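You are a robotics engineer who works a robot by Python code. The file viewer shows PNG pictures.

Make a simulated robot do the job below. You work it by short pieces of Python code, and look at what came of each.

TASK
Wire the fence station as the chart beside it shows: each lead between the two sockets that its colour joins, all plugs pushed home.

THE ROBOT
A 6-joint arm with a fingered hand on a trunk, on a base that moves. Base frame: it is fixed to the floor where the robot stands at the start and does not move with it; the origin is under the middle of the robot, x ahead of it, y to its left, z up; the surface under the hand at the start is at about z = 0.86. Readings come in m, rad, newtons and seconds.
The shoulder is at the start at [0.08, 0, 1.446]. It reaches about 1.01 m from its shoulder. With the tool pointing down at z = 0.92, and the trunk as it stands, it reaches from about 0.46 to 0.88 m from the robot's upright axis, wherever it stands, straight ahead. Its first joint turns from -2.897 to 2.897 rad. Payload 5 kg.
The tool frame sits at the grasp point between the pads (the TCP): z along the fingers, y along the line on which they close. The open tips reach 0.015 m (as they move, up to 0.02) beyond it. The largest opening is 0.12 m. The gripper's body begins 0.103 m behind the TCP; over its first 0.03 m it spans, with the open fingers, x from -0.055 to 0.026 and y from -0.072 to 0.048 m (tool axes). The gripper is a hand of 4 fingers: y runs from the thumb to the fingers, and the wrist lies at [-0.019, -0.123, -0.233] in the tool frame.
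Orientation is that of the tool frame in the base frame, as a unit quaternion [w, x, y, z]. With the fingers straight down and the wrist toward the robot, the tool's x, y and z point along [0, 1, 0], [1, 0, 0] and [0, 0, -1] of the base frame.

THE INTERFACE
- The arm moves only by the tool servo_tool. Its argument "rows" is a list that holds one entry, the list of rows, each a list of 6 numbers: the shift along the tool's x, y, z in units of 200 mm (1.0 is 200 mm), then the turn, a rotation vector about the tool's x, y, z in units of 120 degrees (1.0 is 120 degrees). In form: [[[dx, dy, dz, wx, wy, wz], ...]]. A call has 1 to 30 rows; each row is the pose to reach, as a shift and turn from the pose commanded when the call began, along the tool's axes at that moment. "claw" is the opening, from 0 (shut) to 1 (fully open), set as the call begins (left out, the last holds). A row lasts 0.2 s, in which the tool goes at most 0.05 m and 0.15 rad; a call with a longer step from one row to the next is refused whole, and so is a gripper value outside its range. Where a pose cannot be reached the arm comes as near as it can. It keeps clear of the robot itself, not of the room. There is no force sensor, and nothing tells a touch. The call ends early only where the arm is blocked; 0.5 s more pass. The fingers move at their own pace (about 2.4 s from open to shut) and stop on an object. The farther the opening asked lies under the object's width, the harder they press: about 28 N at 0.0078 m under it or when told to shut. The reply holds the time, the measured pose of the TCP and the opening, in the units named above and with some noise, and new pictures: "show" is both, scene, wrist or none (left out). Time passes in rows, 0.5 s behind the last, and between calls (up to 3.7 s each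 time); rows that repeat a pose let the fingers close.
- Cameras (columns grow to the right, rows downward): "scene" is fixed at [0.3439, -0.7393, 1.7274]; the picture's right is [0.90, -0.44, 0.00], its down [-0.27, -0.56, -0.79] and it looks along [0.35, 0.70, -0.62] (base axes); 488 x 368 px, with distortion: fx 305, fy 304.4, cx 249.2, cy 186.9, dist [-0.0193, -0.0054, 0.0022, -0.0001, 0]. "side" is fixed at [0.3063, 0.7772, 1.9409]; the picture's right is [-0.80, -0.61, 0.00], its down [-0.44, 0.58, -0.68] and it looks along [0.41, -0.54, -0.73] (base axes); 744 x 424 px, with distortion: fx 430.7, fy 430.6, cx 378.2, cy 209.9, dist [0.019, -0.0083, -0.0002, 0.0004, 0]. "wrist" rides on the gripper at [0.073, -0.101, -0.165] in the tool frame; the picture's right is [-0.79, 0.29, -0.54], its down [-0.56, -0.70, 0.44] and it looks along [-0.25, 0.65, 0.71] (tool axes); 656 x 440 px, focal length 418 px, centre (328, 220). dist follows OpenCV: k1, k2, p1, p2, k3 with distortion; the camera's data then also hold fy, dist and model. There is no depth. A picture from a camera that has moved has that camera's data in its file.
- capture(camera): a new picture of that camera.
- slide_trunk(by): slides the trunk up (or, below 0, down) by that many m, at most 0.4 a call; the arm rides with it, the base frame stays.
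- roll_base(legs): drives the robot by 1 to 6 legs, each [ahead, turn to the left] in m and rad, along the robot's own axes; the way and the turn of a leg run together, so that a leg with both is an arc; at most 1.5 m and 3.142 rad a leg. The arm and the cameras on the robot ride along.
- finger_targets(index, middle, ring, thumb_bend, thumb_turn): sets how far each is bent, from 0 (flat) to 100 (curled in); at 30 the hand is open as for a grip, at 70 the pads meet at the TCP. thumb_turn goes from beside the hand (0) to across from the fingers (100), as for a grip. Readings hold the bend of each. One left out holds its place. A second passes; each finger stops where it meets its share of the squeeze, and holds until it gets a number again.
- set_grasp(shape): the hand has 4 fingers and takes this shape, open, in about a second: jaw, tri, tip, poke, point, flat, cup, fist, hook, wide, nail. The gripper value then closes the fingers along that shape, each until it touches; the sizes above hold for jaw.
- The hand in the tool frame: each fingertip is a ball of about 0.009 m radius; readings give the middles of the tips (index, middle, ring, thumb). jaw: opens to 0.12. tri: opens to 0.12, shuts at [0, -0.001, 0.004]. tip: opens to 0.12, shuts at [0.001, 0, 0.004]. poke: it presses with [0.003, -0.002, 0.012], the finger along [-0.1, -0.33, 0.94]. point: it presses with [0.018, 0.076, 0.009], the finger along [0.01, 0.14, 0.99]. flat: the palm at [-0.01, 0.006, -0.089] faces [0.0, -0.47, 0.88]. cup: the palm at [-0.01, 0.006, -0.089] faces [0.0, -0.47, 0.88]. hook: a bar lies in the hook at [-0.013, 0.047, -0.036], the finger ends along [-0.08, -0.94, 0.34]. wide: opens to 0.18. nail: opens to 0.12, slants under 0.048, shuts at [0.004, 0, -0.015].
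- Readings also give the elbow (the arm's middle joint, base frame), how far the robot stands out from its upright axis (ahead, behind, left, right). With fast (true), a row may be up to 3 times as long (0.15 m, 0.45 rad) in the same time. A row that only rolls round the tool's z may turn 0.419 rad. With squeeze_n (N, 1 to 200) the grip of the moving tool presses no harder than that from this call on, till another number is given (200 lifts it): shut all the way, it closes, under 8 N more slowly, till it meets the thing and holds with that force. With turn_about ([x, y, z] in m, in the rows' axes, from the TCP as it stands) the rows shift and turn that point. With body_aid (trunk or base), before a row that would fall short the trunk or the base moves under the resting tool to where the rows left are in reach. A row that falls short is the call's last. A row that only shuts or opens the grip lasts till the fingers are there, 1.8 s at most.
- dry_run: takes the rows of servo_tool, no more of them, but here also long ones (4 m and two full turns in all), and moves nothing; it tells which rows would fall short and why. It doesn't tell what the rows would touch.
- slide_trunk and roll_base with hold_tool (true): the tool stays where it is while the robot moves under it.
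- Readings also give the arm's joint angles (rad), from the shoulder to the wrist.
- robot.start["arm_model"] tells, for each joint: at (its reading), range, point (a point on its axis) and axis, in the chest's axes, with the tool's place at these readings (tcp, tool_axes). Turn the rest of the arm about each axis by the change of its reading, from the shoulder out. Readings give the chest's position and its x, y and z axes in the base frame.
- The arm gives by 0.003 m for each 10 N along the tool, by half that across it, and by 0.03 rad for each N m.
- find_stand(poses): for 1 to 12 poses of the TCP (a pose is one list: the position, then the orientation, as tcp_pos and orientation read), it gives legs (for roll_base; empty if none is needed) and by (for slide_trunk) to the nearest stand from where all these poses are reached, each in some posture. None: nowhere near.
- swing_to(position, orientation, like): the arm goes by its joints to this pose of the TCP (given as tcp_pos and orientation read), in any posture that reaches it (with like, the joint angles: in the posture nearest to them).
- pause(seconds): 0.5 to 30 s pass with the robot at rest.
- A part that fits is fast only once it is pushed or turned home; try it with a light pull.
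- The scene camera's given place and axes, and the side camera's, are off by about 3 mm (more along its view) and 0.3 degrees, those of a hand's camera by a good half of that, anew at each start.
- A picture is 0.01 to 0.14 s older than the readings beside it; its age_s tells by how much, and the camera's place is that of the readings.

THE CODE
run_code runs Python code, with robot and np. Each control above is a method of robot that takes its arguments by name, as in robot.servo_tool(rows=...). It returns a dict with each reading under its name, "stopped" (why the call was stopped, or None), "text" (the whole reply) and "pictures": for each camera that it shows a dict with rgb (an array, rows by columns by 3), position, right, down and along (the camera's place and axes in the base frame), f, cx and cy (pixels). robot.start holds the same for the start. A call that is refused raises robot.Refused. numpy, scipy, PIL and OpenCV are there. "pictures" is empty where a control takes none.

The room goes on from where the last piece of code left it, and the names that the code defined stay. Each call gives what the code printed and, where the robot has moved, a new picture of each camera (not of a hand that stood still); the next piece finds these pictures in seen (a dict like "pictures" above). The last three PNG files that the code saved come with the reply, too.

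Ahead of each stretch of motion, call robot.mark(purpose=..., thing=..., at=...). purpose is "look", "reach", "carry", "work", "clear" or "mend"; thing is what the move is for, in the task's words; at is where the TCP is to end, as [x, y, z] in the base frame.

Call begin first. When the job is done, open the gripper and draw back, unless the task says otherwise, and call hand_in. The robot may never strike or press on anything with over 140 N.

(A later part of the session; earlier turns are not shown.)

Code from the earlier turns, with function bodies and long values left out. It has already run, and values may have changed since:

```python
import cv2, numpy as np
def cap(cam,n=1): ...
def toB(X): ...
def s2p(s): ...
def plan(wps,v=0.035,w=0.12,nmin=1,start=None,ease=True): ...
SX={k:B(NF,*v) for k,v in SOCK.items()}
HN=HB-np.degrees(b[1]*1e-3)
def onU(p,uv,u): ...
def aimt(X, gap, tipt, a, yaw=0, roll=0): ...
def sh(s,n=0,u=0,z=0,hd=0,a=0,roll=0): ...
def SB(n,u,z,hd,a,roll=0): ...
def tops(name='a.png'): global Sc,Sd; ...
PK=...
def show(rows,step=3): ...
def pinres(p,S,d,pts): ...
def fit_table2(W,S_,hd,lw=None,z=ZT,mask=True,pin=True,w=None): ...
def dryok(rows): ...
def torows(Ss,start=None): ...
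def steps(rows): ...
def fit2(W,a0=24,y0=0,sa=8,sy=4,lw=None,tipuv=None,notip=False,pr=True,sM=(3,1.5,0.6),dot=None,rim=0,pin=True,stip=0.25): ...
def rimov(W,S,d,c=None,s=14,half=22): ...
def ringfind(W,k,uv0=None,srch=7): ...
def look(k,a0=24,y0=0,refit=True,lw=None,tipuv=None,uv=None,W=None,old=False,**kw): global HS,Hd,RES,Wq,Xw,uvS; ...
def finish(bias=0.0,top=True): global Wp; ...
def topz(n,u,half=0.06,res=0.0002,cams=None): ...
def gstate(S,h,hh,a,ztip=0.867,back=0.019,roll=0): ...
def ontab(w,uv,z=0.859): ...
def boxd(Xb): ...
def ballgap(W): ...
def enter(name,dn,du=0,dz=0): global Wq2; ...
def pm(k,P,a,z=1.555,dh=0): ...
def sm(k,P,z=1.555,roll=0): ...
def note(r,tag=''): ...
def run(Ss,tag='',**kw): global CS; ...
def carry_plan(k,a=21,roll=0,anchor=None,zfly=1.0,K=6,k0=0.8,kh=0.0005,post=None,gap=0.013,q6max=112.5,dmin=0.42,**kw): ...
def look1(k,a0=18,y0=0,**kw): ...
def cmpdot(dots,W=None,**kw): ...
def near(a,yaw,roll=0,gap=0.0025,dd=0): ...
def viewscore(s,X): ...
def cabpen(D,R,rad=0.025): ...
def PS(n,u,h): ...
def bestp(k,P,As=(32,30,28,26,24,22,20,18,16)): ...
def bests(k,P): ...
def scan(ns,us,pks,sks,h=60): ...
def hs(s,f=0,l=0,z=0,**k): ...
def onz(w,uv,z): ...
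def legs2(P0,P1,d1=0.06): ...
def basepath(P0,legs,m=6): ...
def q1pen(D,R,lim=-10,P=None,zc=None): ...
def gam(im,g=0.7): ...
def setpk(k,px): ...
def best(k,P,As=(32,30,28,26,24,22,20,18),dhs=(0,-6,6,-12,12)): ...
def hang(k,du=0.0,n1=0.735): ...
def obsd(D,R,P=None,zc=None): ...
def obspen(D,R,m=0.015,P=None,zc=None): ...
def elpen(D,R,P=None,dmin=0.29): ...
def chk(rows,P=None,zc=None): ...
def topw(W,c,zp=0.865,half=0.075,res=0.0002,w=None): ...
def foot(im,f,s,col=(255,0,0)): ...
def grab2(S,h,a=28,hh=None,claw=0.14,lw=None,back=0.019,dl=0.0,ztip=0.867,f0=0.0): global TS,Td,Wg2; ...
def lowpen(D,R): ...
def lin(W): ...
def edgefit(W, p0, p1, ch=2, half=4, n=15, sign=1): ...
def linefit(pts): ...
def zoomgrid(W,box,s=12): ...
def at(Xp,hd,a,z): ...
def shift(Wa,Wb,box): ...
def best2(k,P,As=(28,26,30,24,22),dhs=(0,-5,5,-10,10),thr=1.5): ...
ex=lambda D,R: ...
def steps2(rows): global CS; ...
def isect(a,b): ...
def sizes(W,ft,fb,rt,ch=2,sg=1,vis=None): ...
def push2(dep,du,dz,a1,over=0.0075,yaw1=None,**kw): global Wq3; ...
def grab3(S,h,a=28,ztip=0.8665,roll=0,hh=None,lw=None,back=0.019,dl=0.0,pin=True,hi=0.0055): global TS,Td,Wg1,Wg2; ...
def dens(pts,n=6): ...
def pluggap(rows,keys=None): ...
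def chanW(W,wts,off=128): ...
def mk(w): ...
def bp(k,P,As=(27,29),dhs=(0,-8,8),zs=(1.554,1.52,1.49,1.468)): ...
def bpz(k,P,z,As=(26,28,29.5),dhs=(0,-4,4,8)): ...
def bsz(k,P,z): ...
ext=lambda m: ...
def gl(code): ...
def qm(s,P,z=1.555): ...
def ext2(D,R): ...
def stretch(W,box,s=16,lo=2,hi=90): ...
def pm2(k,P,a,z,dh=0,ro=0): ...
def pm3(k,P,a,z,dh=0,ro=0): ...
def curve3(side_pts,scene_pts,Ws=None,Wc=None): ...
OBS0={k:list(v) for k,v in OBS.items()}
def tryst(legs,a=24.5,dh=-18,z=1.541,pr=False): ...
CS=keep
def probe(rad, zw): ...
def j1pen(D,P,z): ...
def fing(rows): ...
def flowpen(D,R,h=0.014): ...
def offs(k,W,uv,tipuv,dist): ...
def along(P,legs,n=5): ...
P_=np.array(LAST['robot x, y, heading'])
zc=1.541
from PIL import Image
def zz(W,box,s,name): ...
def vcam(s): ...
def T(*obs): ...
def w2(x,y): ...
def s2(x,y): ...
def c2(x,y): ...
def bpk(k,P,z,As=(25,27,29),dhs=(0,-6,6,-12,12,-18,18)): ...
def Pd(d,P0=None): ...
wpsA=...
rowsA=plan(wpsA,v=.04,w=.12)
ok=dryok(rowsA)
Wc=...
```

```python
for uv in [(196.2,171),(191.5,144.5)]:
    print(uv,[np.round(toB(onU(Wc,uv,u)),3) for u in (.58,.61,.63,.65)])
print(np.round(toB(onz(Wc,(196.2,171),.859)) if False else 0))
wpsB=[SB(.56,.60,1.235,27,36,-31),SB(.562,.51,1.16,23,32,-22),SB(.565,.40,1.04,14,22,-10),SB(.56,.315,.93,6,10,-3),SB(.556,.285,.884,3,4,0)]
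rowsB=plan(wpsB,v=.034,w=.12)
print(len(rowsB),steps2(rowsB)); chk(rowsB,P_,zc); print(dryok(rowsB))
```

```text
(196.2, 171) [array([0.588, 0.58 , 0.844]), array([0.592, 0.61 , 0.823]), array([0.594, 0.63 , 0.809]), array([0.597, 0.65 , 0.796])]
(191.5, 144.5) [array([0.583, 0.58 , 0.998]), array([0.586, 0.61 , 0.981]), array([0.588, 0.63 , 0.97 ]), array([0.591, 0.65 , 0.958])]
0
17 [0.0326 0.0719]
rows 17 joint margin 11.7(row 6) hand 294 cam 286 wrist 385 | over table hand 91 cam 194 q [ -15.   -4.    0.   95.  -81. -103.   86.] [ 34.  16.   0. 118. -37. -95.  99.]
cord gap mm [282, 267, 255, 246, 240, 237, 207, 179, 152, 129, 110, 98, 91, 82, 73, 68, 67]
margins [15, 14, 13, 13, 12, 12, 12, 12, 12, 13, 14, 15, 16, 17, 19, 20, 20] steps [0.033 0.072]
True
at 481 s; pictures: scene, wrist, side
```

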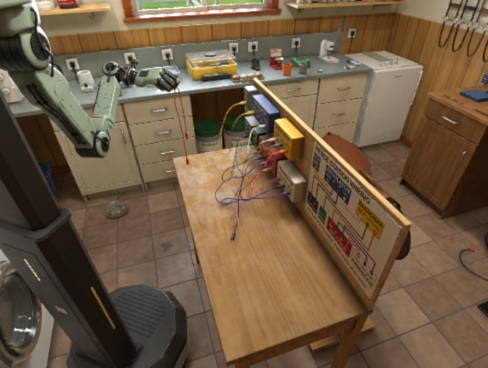

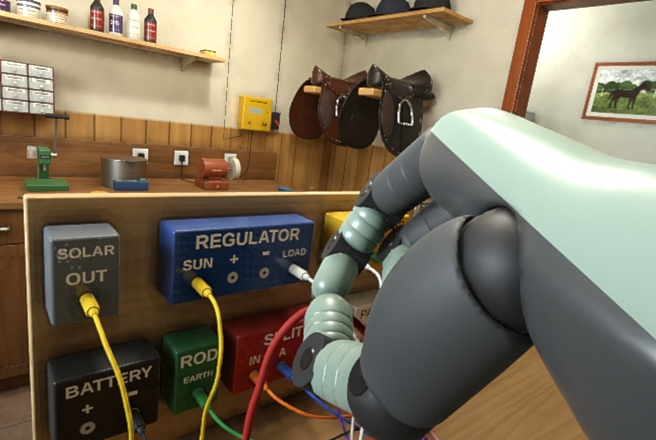

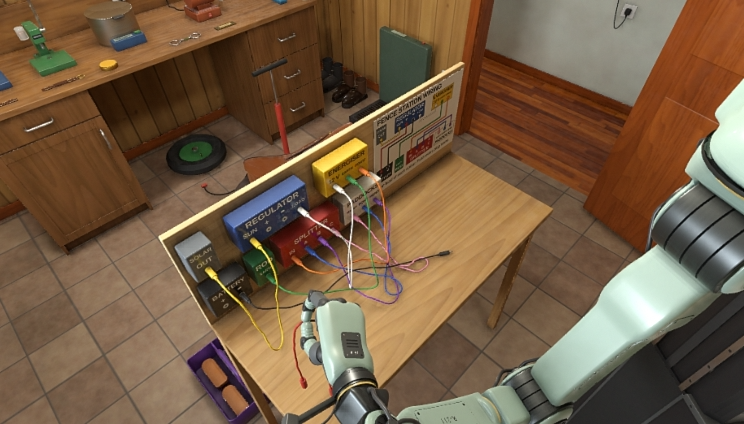

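```python
ims=[]
for i in range(4):
    rr=robot.capture(camera='scene'); p=rr['pictures']['scene']
    ims.append(np.array(Image.fromarray(p['rgb']).crop((160,80,220,185)).resize((300,525),Image.BICUBIC)))
    print(rr.get('t'),rr.get('time'))
Ws=cap('side');Wc=cap('scene')
Image.fromarray(np.hstack(ims)).save('a.png')
zz(Ws,(270,290,350,410),7,'b.png')
```

```text
None None
None None
None None
None None
at 481 s; pictures: a.png, b.png
```

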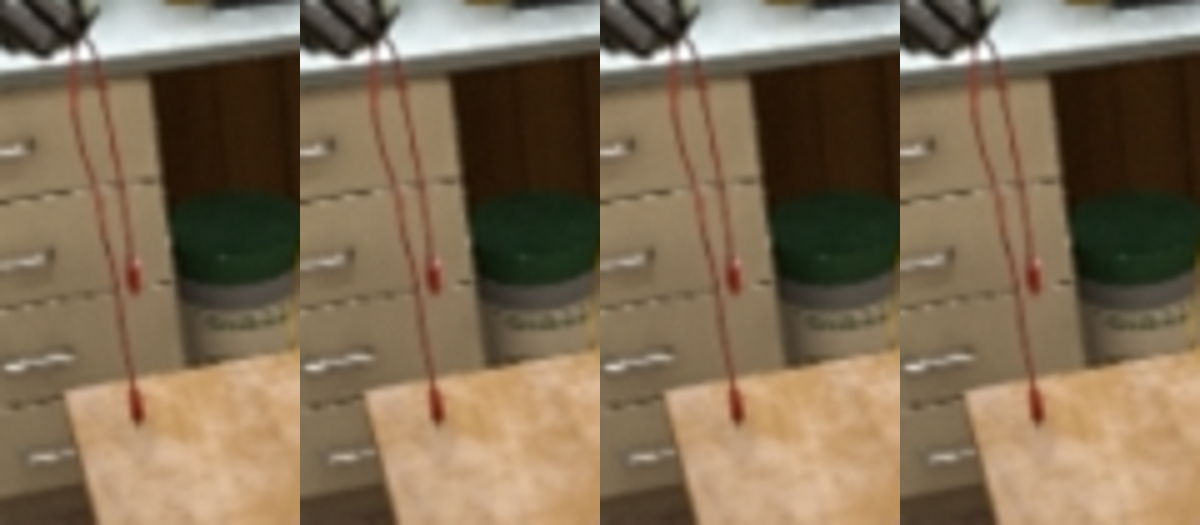

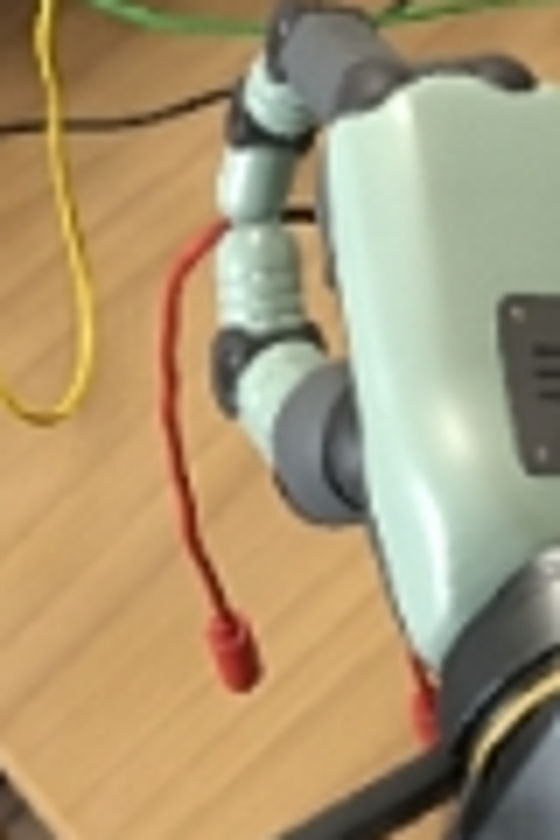

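```python
print(T((Wc,(186.8,138.5)),(Ws,(304,388))),T((Wc,(187.5,164.5)),(Ws,(331,396))))
p,R=s2p(CS); print(toB(p+R@np.array([.004,-.002,-.015])))
```

```text
(array([0.5732, 0.6673, 0.9857]), [[-0.1, 0.0], [-0.1, -0.2]]) (array([0.5549, 0.6159, 0.8688]), [[0.2, -0.1], [0.4, 0.4]])
[0.5496 0.6345 1.2658]
at 481 s; pictures: none, as the robot has not moved
```

```python
wpsB=[SB(.56,.58,1.245,26,36,-33),SB(.562,.48,1.17,22,32,-25),SB(.565,.37,1.05,14,22,-11),SB(.558,.278,.935,6,10,-3),SB(.552,.245,.882,3,4,0)]
rowsB=plan(wpsB,v=.032,w=.12)
print(len(rowsB),steps2(rowsB)); chk(rowsB,P_,zc); ok=dryok(rowsB); print(ok)
if ok:
    robot.mark(purpose='carry',thing='red lead',at=[float(x) for x in wpsB[-1][:3]])
    r=run(rowsB,'lay',claw=0,squeeze_n=20)
    tops('a.png')
```

```text
19 [0.031  0.0664]
rows 19 joint margin 13.0(row 6) hand 297 cam 289 wrist 389 | over table hand 89 cam 192 q [ -15.   -6.    0.   96.  -82. -102.   85.] [ 39.  16.   0. 121. -37. -91.  96.]
cord gap mm [286, 277, 268, 261, 255, 253, 230, 204, 178, 155, 134, 119, 110, 107, 103, 90, 82, 78, 78]
margins [16, 15, 14, 14, 14, 13, 13, 13, 13, 14, 15, 16, 17, 18, 19, 21, 22, 24, 24] steps [0.031 0.066]
True
lay t 485.6 stop None tcpB [0.552  0.2448 0.8816] open 0.0001 q [ 39.  -3.   0.  96. -37. -91.  92.] chest [0.0972 0.2164 1.5419]
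   errB mm [-0.  -0.2 -0.4] deg [ 0.24  0.02 -0.01] tips [[6.7, 5.2, -13.8], [1.9, -9.3, -14.5]]
at 486 s; pictures: scene, wrist, side, a.png
```

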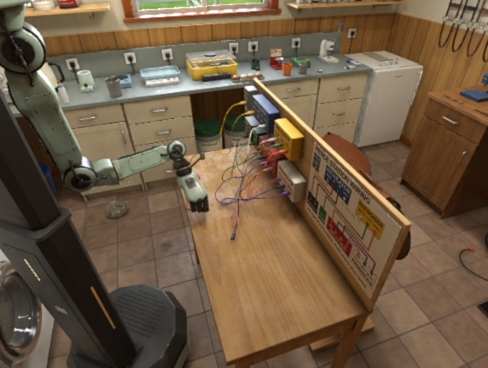

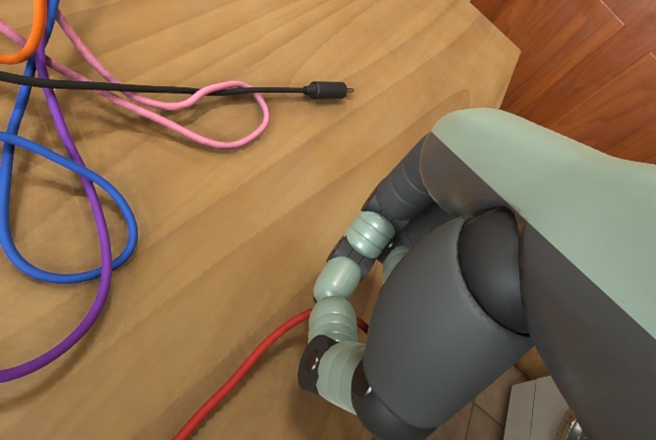

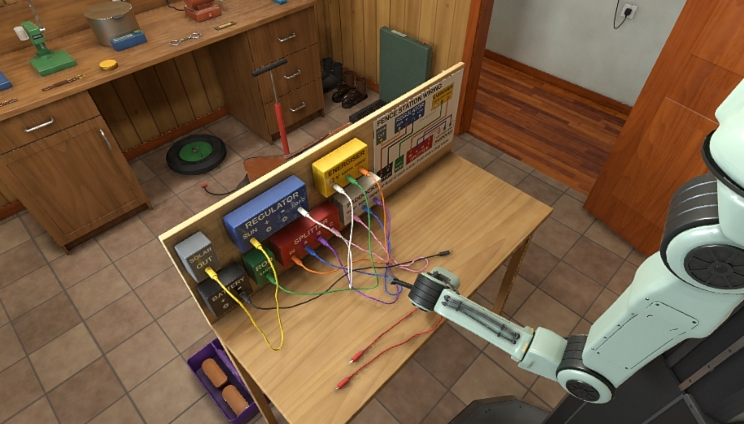

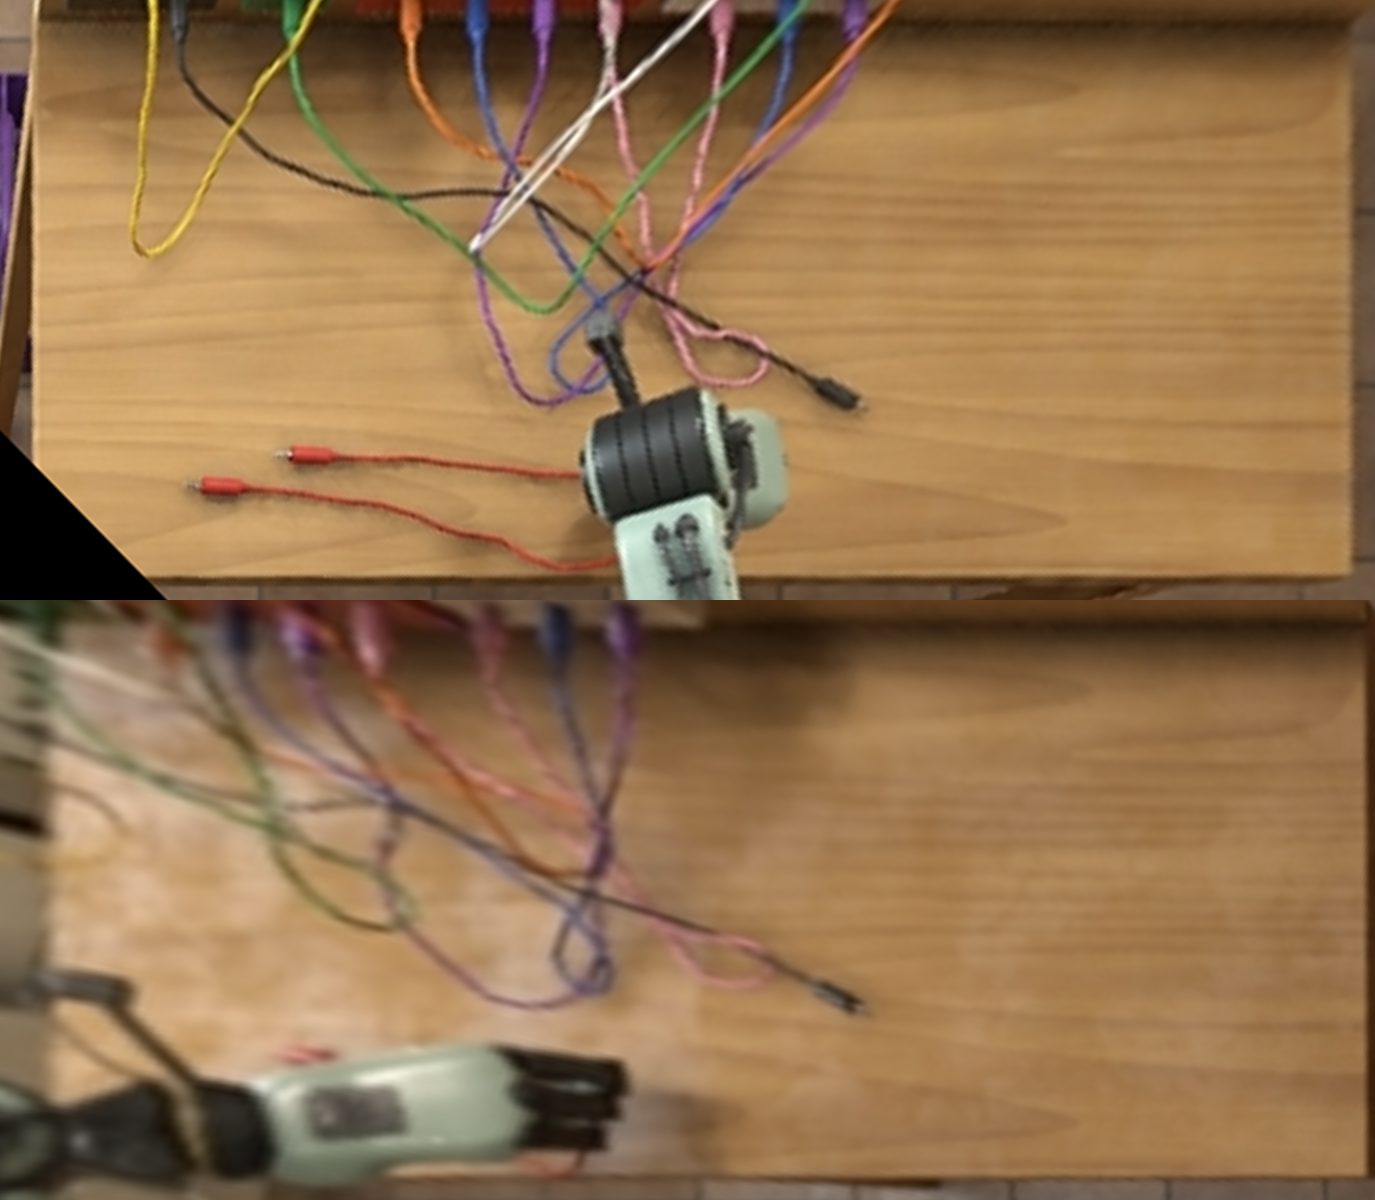

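```python
setpk('rd1',(290,455,328,457)); setpk('rd2',(201,486,240,487))
print({k:(np.round(toB(PK[k][0]),4),round(PK[k][1]-HN,1)) for k in ('rd1','rd2')})
print(bpk('rd1',P_,zc,dhs=(0,)),bpk('rd2',P_,zc,dhs=(0,)))
g=gstate(*PK['rd1'],PK['rd1'][1],27)
sH=hs(g,z=.018)
s0=np.array(CS)
rel=[sh(s0,n=.006,z=-.004)]*1
wps=[sh(s0,n=.008,u=.004,z=.03,hd=4,a=2), (np.array(s0)*.5+np.array(sH)*.5)+np.array([0,0,.06,0,0,0]), hs(g,f=-.01,z=.045), sH]
rows=plan(wps,v=.04,w=.13,start=rel[-1])
print(len(rows),steps2(rows)); chk(rows,P_,zc)
print(pluggap([g,sH],keys=['rd2']))
print(r['text'][-900:])
```

```text
rd1 [0.586 0.518 0.866] 87
rd2 [0.561 0.589 0.866] 89
{'rd1': (array([0.586 , 0.5178, 0.8655]), np.float64(87.2)), 'rd2': (array([0.5612, 0.5886, 0.8655]), np.float64(88.7))}
(60.3, 25, 0, [33, -6, 0, 89, 7, -40, 28]) (61.7, 25, 0, [21, -4, 0, 88, -4, -40, 44])
13 [0.0261 0.1231]
rows 13 joint margin 25.2(row 0) hand 237 cam 293 wrist 394 | over table hand 46 cam 191 q [ 30. -12.   0.  92. -37. -90.  26.] [ 39.  -4.   0. 110.  10. -42.  90.]
cord gap mm [75, 77, 71, 64, 59, 62, 50, 45, 47, 47, 46, 47, 48]
margins [25, 28, 31, 35, 39, 44, 49, 54, 54, 55, 57, 59, 60] steps [0.026 0.123]
Traceback (most recent call last):
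  File "code374", line 11, in <module>
    print(pluggap([g,sH],keys=['rd2']))
          ~~~~~~~^^^^^^^^^^^^^^^^^^^^^
  File "code257", line 4, in pluggap
    O=np.vstack([dens(v) for k,v in OBS.items() if keys is None or k in keys]);out=[]
ValueError: need at least one array to concatenate
at 486 s; pictures: none, as the robot has not moved
```

```python
rel=[sh(s0,n=.003,z=-.003),sh(s0,n=.005,z=-.004),sh(s0,n=.006,z=.004),sh(s0,n=.007,z=.022,hd=3,a=1)]
robot.mark(purpose='clear',thing='red lead',at=[float(x) for x in rel[-1][:3]])
r=run(rel,'release',claw=.16,squeeze_n=200)
W=cap('wrist');Image.fromarray(W['rgb'].astype(np.uint8)).save('a.png')
```

```text
release t 487.0 stop None tcpB [0.5597 0.2431 0.9023] open 0.0207 q [ 40.  -4.   0. 100. -37. -91.  88.] chest [0.0967 0.2167 1.5411]
   errB mm [ 0.7 -1.9 -1.7] deg [0.18 0.1  0.09] tips [[4.3, 19.4, -15.6], [2.3, -20.1, -17.6]]
at 487 s; pictures: scene, wrist, side, a.png
```

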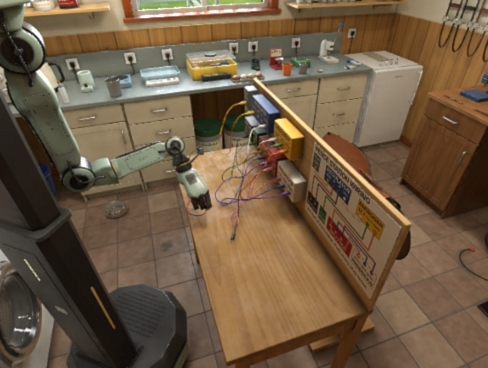

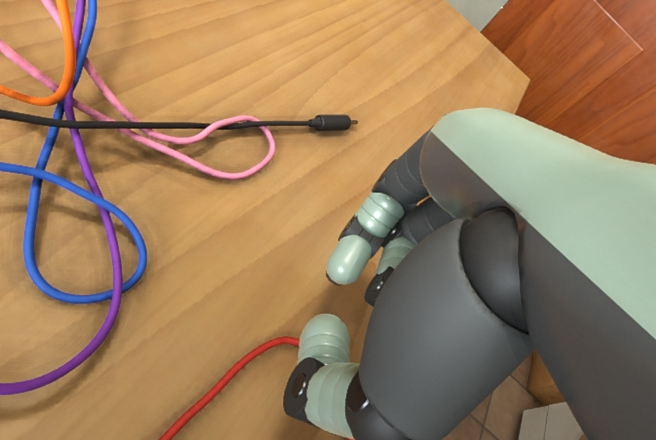

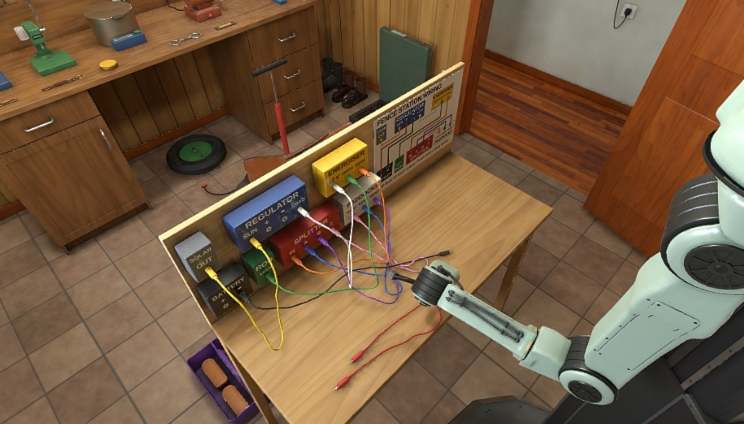

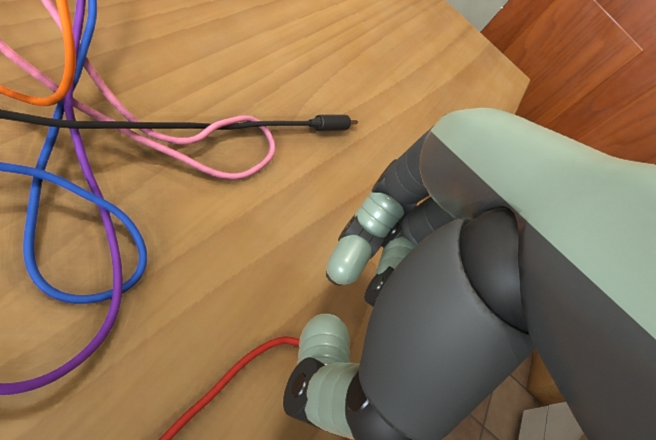

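```python
s0=np.array(CS)
mid=(s0*.5+np.array(sH)*.5); mid[2]=.945; mid=sh(mid,n=-.012)
wps=[mid, hs(g,f=-.012,z=.042), sH]
rows=plan(wps,v=.04,w=.135)
print(len(rows),steps2(rows)); chk(rows,P_,zc); ok=dryok(rows)
if ok:
    robot.mark(purpose='reach',thing='red lead, first plug',at=[float(x) for x in g[:3]])
    r=run(rows,'fly',claw=.16)
    cap('wrist');Wg=cap('wrist',3);S1,hd1,im=fit_table2(Wg,*PK['rd1'])
    print(np.round(toB(S1),4),hd1-HN)
    (im if isinstance(im,Image.Image) else Image.fromarray(im)).save('a.png')
```

```text
12 [0.0285 0.1294]
rows 12 joint margin 26.0(row 0) hand 237 cam 303 wrist 404 | over table hand 46 cam 191 q [ 31. -13.   0.  92. -37. -89.  26.] [ 38.  -5.   0. 111.  10. -42.  86.]
cord gap mm [80, 75, 69, 63, 63, 60, 51, 51, 50, 46, 47, 48]
margins [26, 30, 34, 38, 43, 48, 53, 53, 55, 57, 59, 60] steps [0.028 0.129]
fly t 489.9 stop None tcpB [0.5877 0.5024 0.8685] open 0.0207 q [ 34.  -6.   0.  92.  10. -41.  26.] chest [0.0968 0.2168 1.5411]
   errB mm [ 0.6  0.1 -1.5] deg [ 0.01 -0.1   0.01] tips [[4.3, 19.4, -15.6], [2.3, -20.1, -17.6]]
[(665, [-0.1, -0.6, 79.6]), (659, [-0.1, -0.6, 79.7])]
plug [0.586  0.5171 0.8655] hd rel 87.2
[0.586  0.5171 0.8655] 87.19182310379125
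at 490 s; pictures: scene, wrist, side, a.png
```

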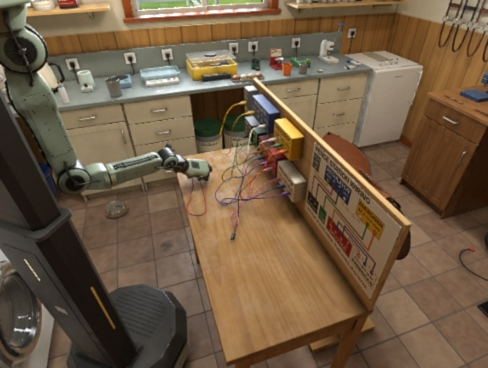

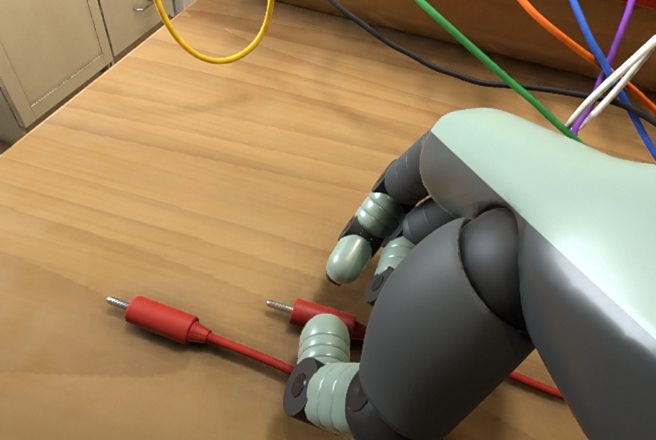

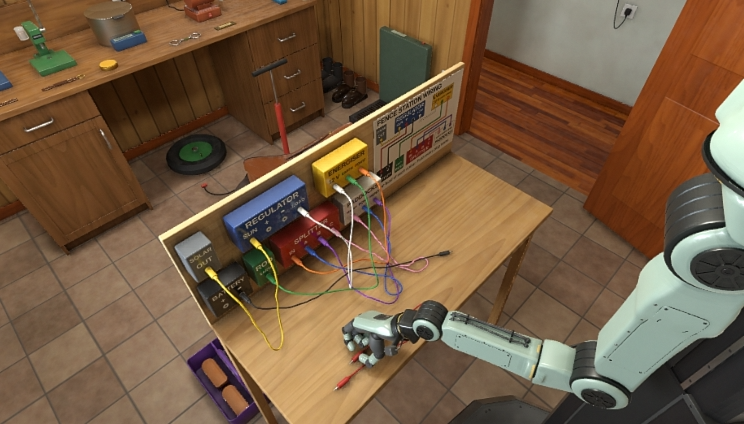

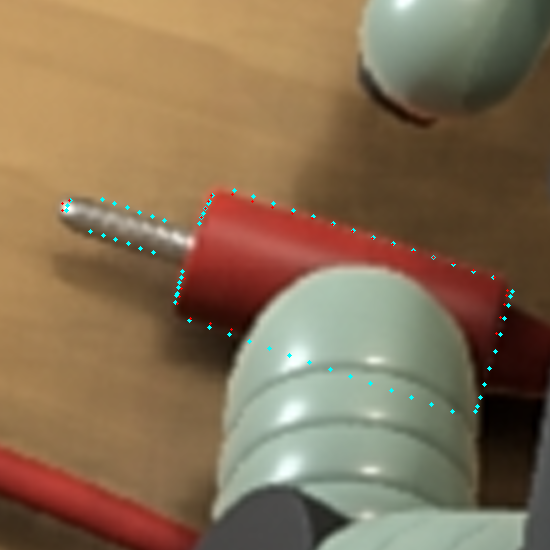

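```python
out=grab3(S1,hd1,a=27)
W=cap('wrist',3); zz(W,(240,220,420,400),4,'a.png')
```

```text
rows 4 joint margin 59.7(row 0) hand 237 cam 397 wrist 427 | over table hand 28 cam 172 q [ 33.  -6.   0.  89.  10. -41.  25.] [ 34.  -6.   0.  92.  11. -39.  26.]
down t 490.9 stop None tcpB [0.5866 0.5007 0.8537] open 0.0209 q [ 34.  -6.   0.  89.  11. -39.  25.] chest [0.0968 0.2166 1.5408]
   errB mm [-0.1 -0.6  2.2] deg [ 0.11 -0.15 -0.11] tips [[4.3, 19.4, -15.6], [4.1, -20.6, -16.7]]
close5 t 491.6 stop None tcpB [0.5865 0.5005 0.854 ] open 0.0111 q [ 34.  -6.   0.  89.  11. -39.  25.] chest [0.0968 0.2166 1.5407]
   errB mm [-0.3 -0.8  2.5] deg [ 0.11 -0.15 -0.11] tips [[4.4, 11.6, -14.6], [3.6, -17.4, -16.5]]
[74.0, 93.0, 95.0, 48.0, 100.0]
[(776, [0.4, 0.5, 83.5]), (771, [0.4, 0.5, 83.5])]
plug [0.5863 0.5177 0.8655] hd rel 91.0
S [19.7597 -2.1694 -2.7732] M [  3.7623  -0.9346 -10.9316] [27.021  -3.9334] tcp z 0.8540605934006458 PP z 0.8690413473123106
at 492 s; pictures: scene, wrist, side, g.png, a.png
```

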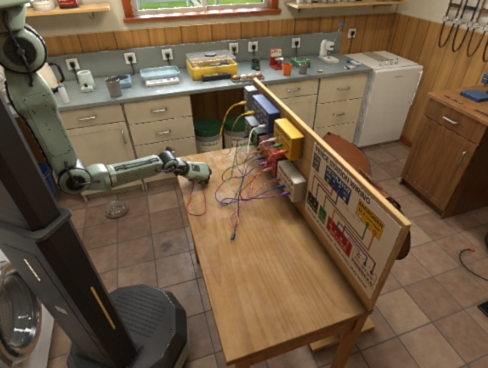

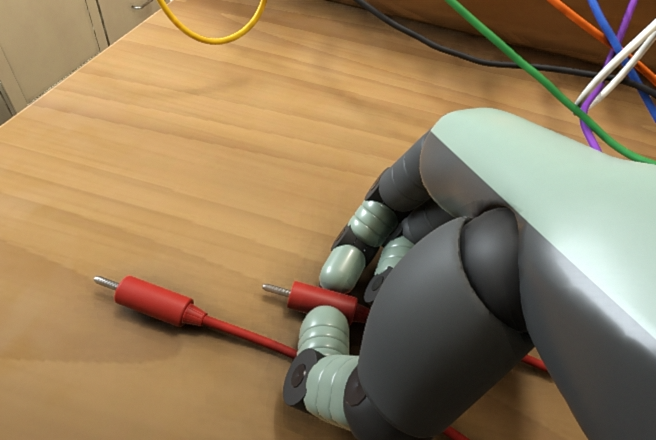

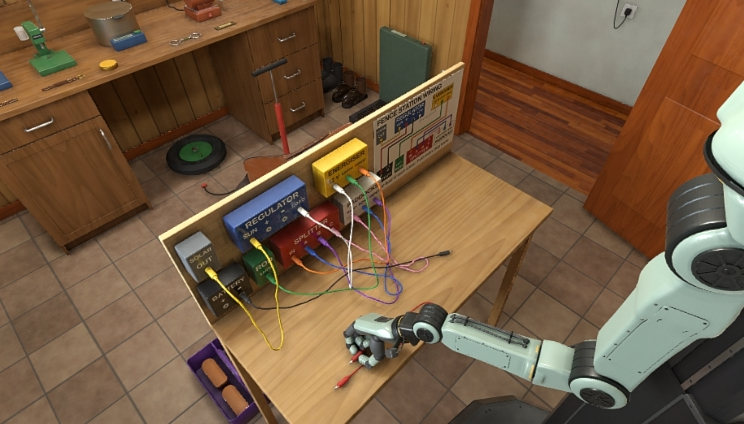

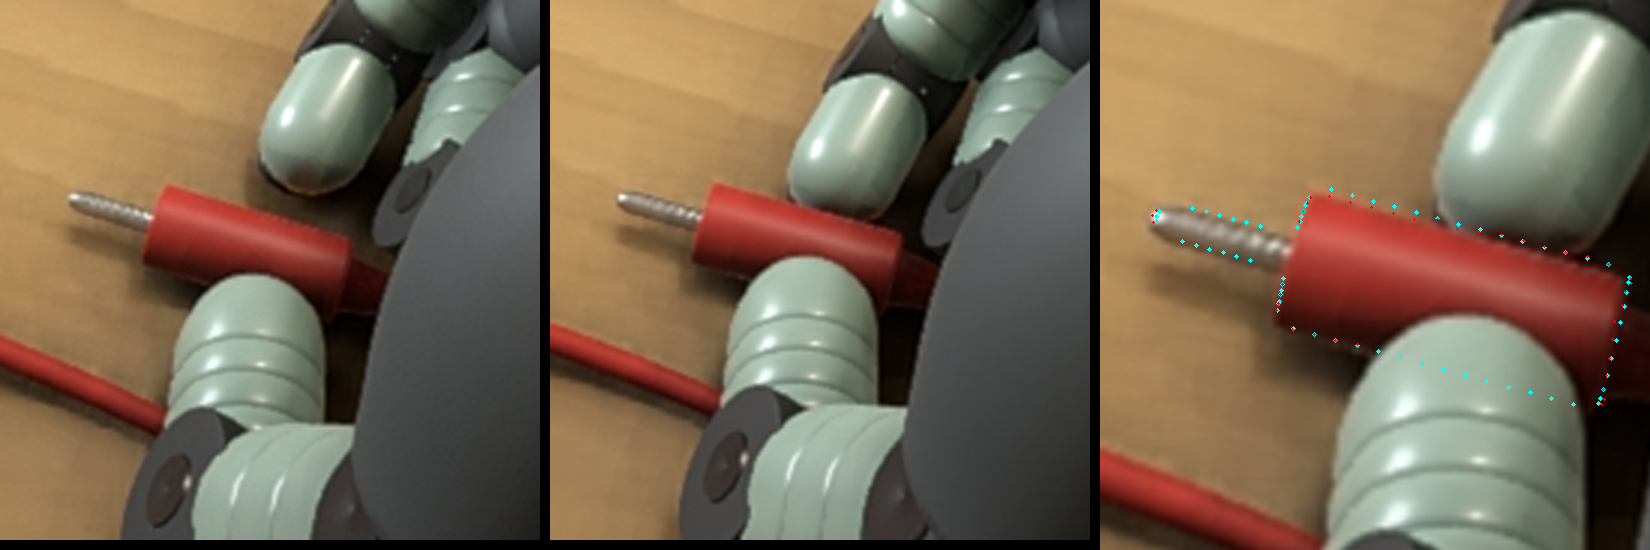

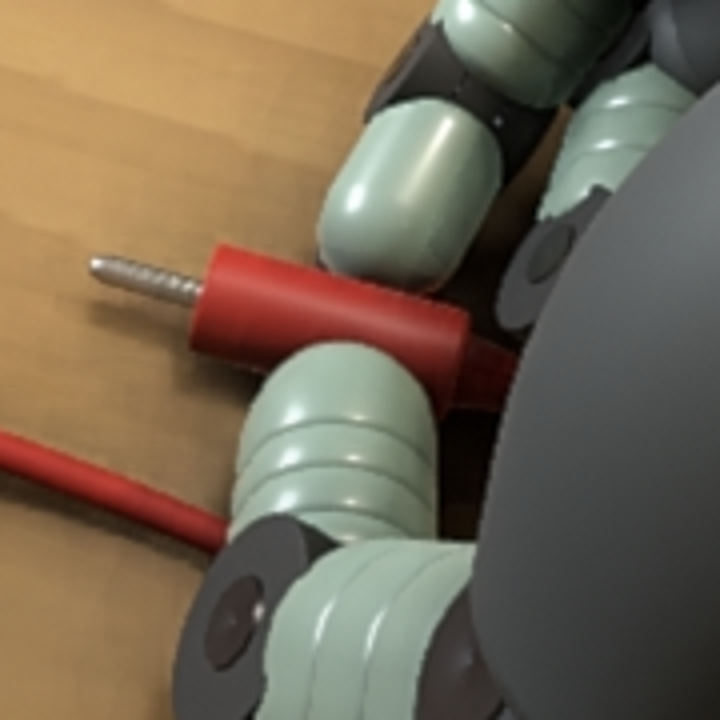

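```python
tipt=np.array([.0315,-.003,.002])
for ro in (0,4,8):
  for a in (19,22,25):
    s=aimt(SX['R+'],.012,tipt,a,0,ro); s2_=aimt(SX['R+'],-.013,tipt,a+2,0,ro)
    print(ro,a,np.round(qm(s,P_,zc)[0],1),np.round(qm(s2_,P_,zc)[0],1),np.round(qm(s2_,P_,zc)[1]))
sE=aimt(SX['R+'],.012,tipt,22,0,4)
try: print(fing([sE,aimt(SX['R+'],-.013,tipt,23,0,4)]))
except Exception as e: print(e)
chk([sE,aimt(SX['R+'],-.013,tipt,23,0,4)],P_,zc)
print({k:np.round([toB(x) for x in np.array(v)[[0,len(v)//2,-1]]],3).tolist() for k,v in OBS0.items()} if False else {k:np.round(np.array(v),3).tolist() for k,v in OBS0.items()})
```

```text
0 19 15.9 12.0 [ 23.  60.   0.  30. -42. -92. 125.]
0 22 16.7 17.6 [ 23.  57.   0.  36. -43. -92. 126.]
0 25 17.7 21.7 [ 22.  54.   0.  40. -45. -92. 127.]
4 19 15.3 19.2 [ 24.  57.   0.  37. -38. -94. 123.]
4 22 16.3 21.8 [ 24.  54.   0.  41. -40. -93. 124.]
4 25 17.4 22.7 [ 23.  52.   0.  45. -41. -92. 126.]
8 19 14.9 20.5 [ 25.  55.   0.  43. -35. -94. 122.]
8 22 16.0 21.3 [ 25.  53.   0.  46. -36. -94. 123.]
8 25 17.3 22.4 [ 24.  51.   0.  49. -38. -93. 125.]
[265, 264]
rows 2 joint margin 16.3(row 0) hand 8 cam 96 wrist 181 | over table hand 296 cam 446 q [ 23.  50.   0.  40. -39. -99. 121.] [ 24.  55.   0.  50. -39. -93. 124.]
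cord gap mm [23, 20]
margins [16, 22] steps [0.372 1.522]
{'or': [[0.887, 0.078, 1.129], [0.864, 0.086, 1.134], [0.841, 0.084, 1.123], [0.822, 0.086, 1.092], [0.809, 0.093, 1.054], [0.795, 0.111, 0.993], [0.783, 0.126, 0.924]], 'wh': [[0.915, 0.294, 1.129], [0.894, 0.298, 1.134], [0.861, 0.292, 1.12], [0.835, 0.268, 1.077], [0.822, 0.247, 1.033], [0.811, 0.243, 0.989]], 'wh2': [[0.9, 0.173, 1.129], [0.876, 0.179, 1.13], [0.851, 0.185, 1.123], [0.839, 0.192, 1.098], [0.822, 0.218, 1.06], [0.81, 0.244, 1.022], [0.792, 0.276, 0.97], [0.779, 0.293, 0.915]], 'bk': [[0.933, 0.51, 0.969], [0.913, 0.512, 0.969], [0.886, 0.5, 0.955], [0.871, 0.477, 0.943], [0.861, 0.452, 0.935], [0.85, 0.414, 0.925], [0.842, 0.375, 0.918], [0.838, 0.342, 0.915]], 'gr': [[0.923, 0.428, 0.969], [0.892, 0.429, 0.966], [0.849, 0.405, 0.94], [0.802, 0.35, 0.91], [0.765, 0.304, 0.89]], 'gr2': [[0.894, 0.126, 1.129], [0.87, 0.131, 1.13], [0.849, 0.136, 1.123], [0.829, 0.144, 1.111], [0.81, 0.16, 1.089], [0.791, 0.183, 1.061], [0.765, 0.214, 1.026], [0.734, 0.246, 0.995], [0.712, 0.262, 0.972], [0.702, 0.267, 0.95], [0.702, 0.28, 0.936], [0.726, 0.31, 0.92], [0.77, 0.344, 0.92]], 'ye': [[0.934, 0.437, 1.129], [0.909, 0.442, 1.129], [0.881, 0.449, 1.117], [0.856, 0.459, 1.085], [0.843, 0.476, 1.03], [0.831, 0.498, 0.96]], 'pu': [[0.819, 0.269, 0.92], [0.777, 0.293, 0.911], [0.743, 0.286, 0.915], [0.704, 0.269, 0.91], [0.67, 0.245, 0.892], [0.666, 0.216, 0.879]], 'ye2': [[0.949, 0.556, 1.129], [0.924, 0.559, 1.129], [0.894, 0.562, 1.117], [0.869, 0.561, 1.09], [0.843, 0.556, 1.04], [0.822, 0.549, 0.97], [0.805, 0.531, 0.91]], 'hens': [[0.88, 0.022, 0.969], [0.85, 0.026, 0.969], [0.822, 0.04, 0.955], [0.797, 0.079, 0.93], [0.772, 0.122, 0.9]]}
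at 492 s; pictures: none, as the robot has not moved
```

```python
s0=np.array(CS)
pre=[sh(s0,z=.003),sh(s0,z=.007),sh(s0,z=.016)]
sE=aimt(SX['R+'],.012,tipt,22,0,4)
m1=SB(.62,.495,.96,62,25,1); m2=SB(.72,.49,1.085,24,23,3); m3=sh(sE,n=-.035,z=.002,hd=4)
rows=pre+list(plan([m1,m2,m3,sE],v=.04,w=.13,start=pre[-1]))
print(len(rows),steps2(rows)); chk(rows,P_,zc); print(pluggap(rows)); ok=dryok(rows)
if ok:
    robot.mark(purpose='carry',thing='red lead, first plug',at=[float(x) for x in sE[:3]])
    r=run(rows,'carry',claw=0,squeeze_n=25)
    out=look1('R+',22,0,dot=0,stip=.5)
```

```text
17 [0.0364 0.1217]
rows 17 joint margin 13.1(row 14) hand 33 cam 110 wrist 198 | over table hand 31 cam 175 q [  21.   -6.    0.   50.  -40. -102.   25.] [ 34.  50.   0. 106.  11. -39. 121.]
cord gap mm [47, 47, 47, 47, 59, 71, 83, 96, 105, 94, 83, 73, 63, 49, 33, 26, 23]
margins [60, 60, 60, 60, 61, 56, 48, 41, 35, 29, 24, 19, 16, 14, 13, 15, 16] steps [0.036 0.122]
[139, 137, 134, 124, 113, 111, 116, 121, 106, 92, 77, 65, 58, 51, 49, 48, 48]
carry t 495.6 stop None tcpB [0.8448 0.5016 1.1194] open 0.0028 q [ 23.  50.   0.  51. -39. -99. 120.] chest [0.0968 0.2169 1.5409]
   errB mm [ 0.  -0.9  0.5] deg [-0.25 -0.07 -0.26] tips [[4.6, 9.3, -13.2], [2.9, -15.4, -16.1]]
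hand: x [ 2.31  1.    1.31 19.93 -3.02] dot 0.000 tip [32.9 -3.7  1.9] dist 196.5 e 1.31 tipuv [261.6 283.7]
ring [242.7 274.9] 28.6
sock in tool [41.9 -2.3  6.7] dist 199.7 vs map [-1.7 -0.5 -0.1] act-cmd [-1.1  0.2  0.5]
socket-tip [10.2 -1.3 -1.2]
plug in world: left 2.8 up 2.2
at 496 s; pictures: scene, wrist, side, q.png, t.png
```

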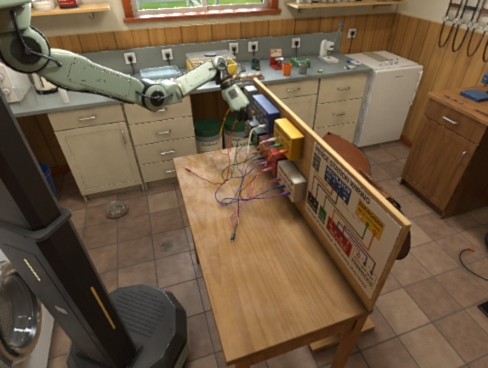

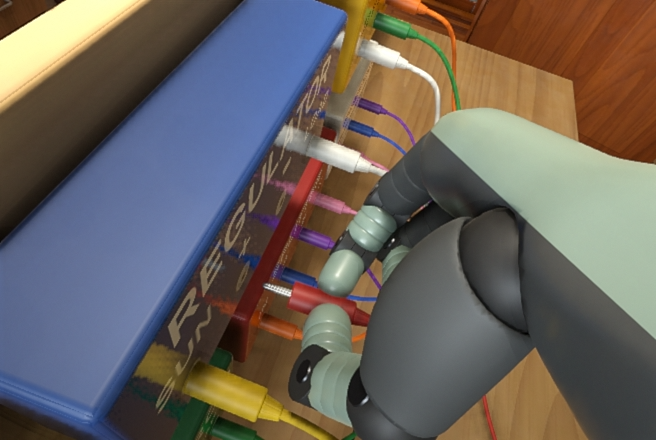

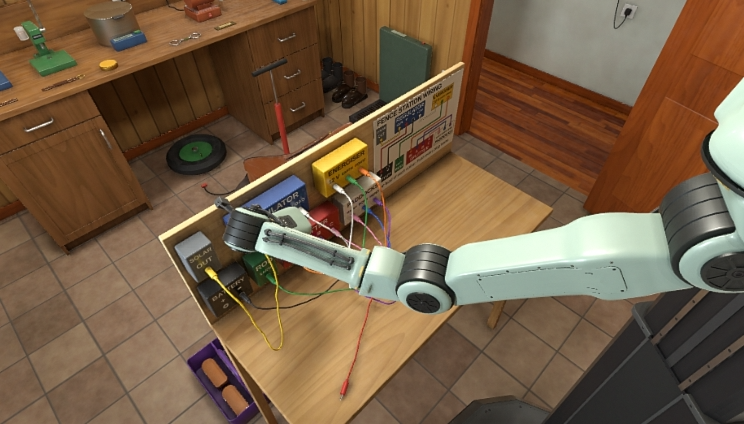

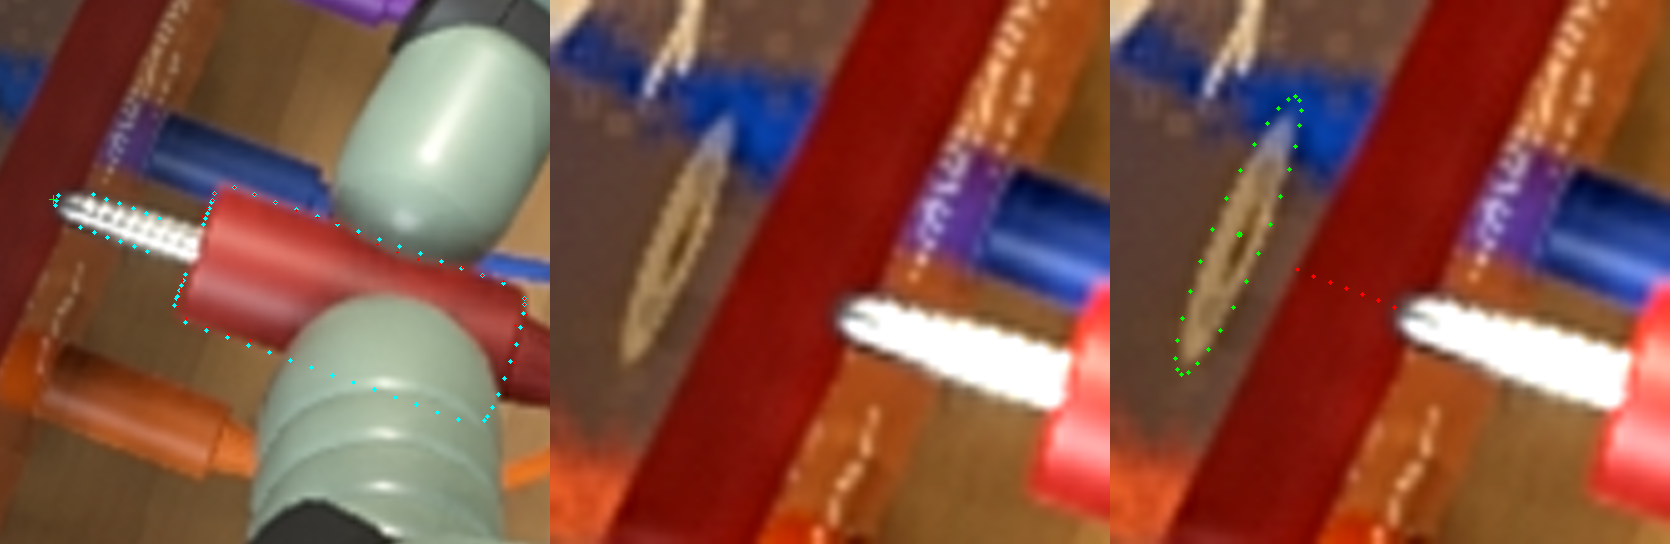

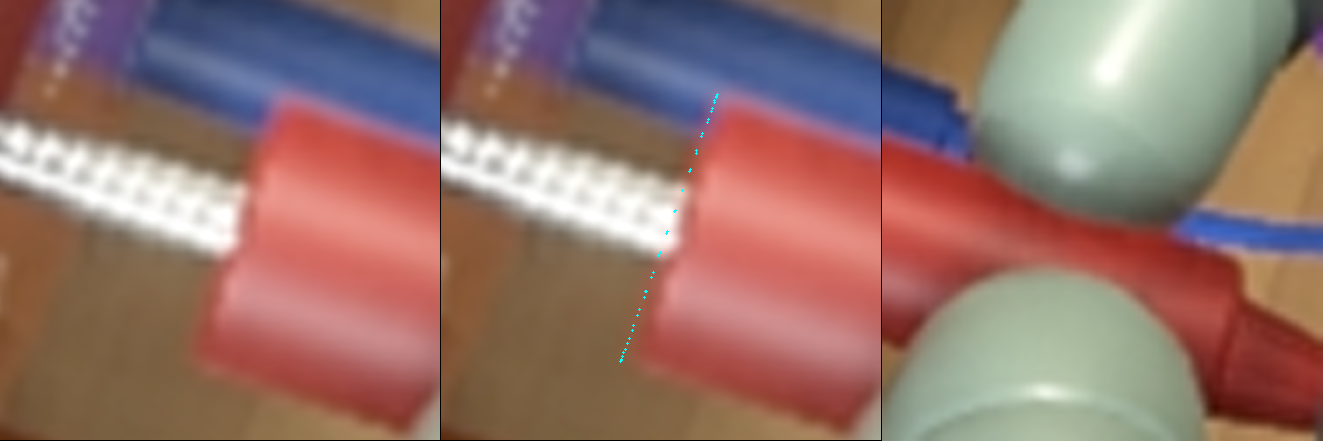

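```python
Wl=cap('wrist',10)
im=zoomgrid(Wl,(228,255,330,320),12)
if im is not None: (im if isinstance(im,Image.Image) else Image.fromarray(im)).save('a.png')
print(type(out), out if not isinstance(out,(tuple,list)) else [type(o) for o in out])
```

```text
<class 'NoneType'> None
at 496 s; pictures: a.png
```

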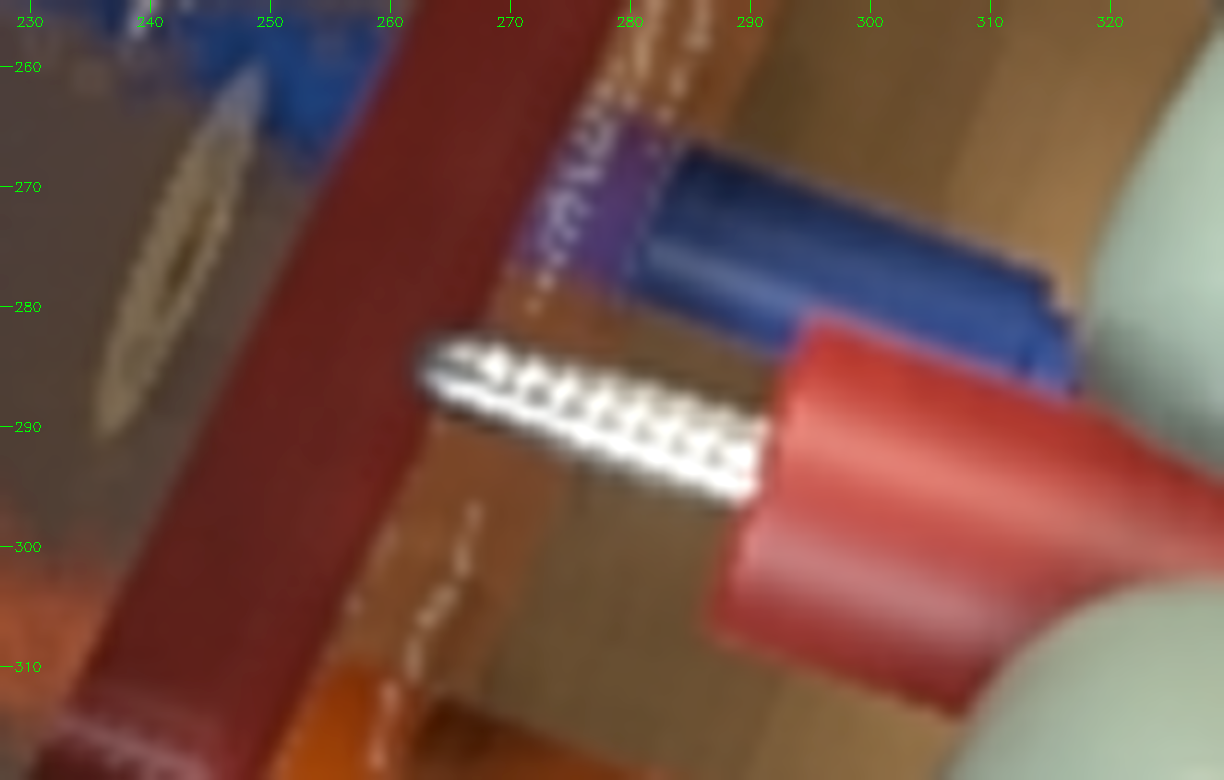

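```python
look1('R+',22,0,dot=0,stip=.5,uv=(242.4,275.5),W=Wl,tipuv=(262.3,284.5))
print(offs('R+',Wl,(242.4,275.5),(262.3,284.5),.197))
```

```text
hand: x [ 2.27  1.14  1.51 20.01 -3.07] dot 0.000 tip [32.7 -3.5  2.1] dist 196.8 e 1.30 tipuv [262.3 284.5]
sock in tool [41.8 -2.6  6.9] dist 199.7 vs map [-1.6 -0.2 -0.2] act-cmd [-1.1  0.2  0.5]
socket-tip [10.2 -0.9 -1.1]
plug in world: left 2.8 up 2.1
sock in tool [41.8 -2.6  6.9] dist 199.7 vs map [-1.6 -0.2 -0.2] act-cmd [-1.1  0.2  0.5]
socket-tip [  34.5  -86.1 -176.6]
None
at 496 s; pictures: q.png, t.png
```

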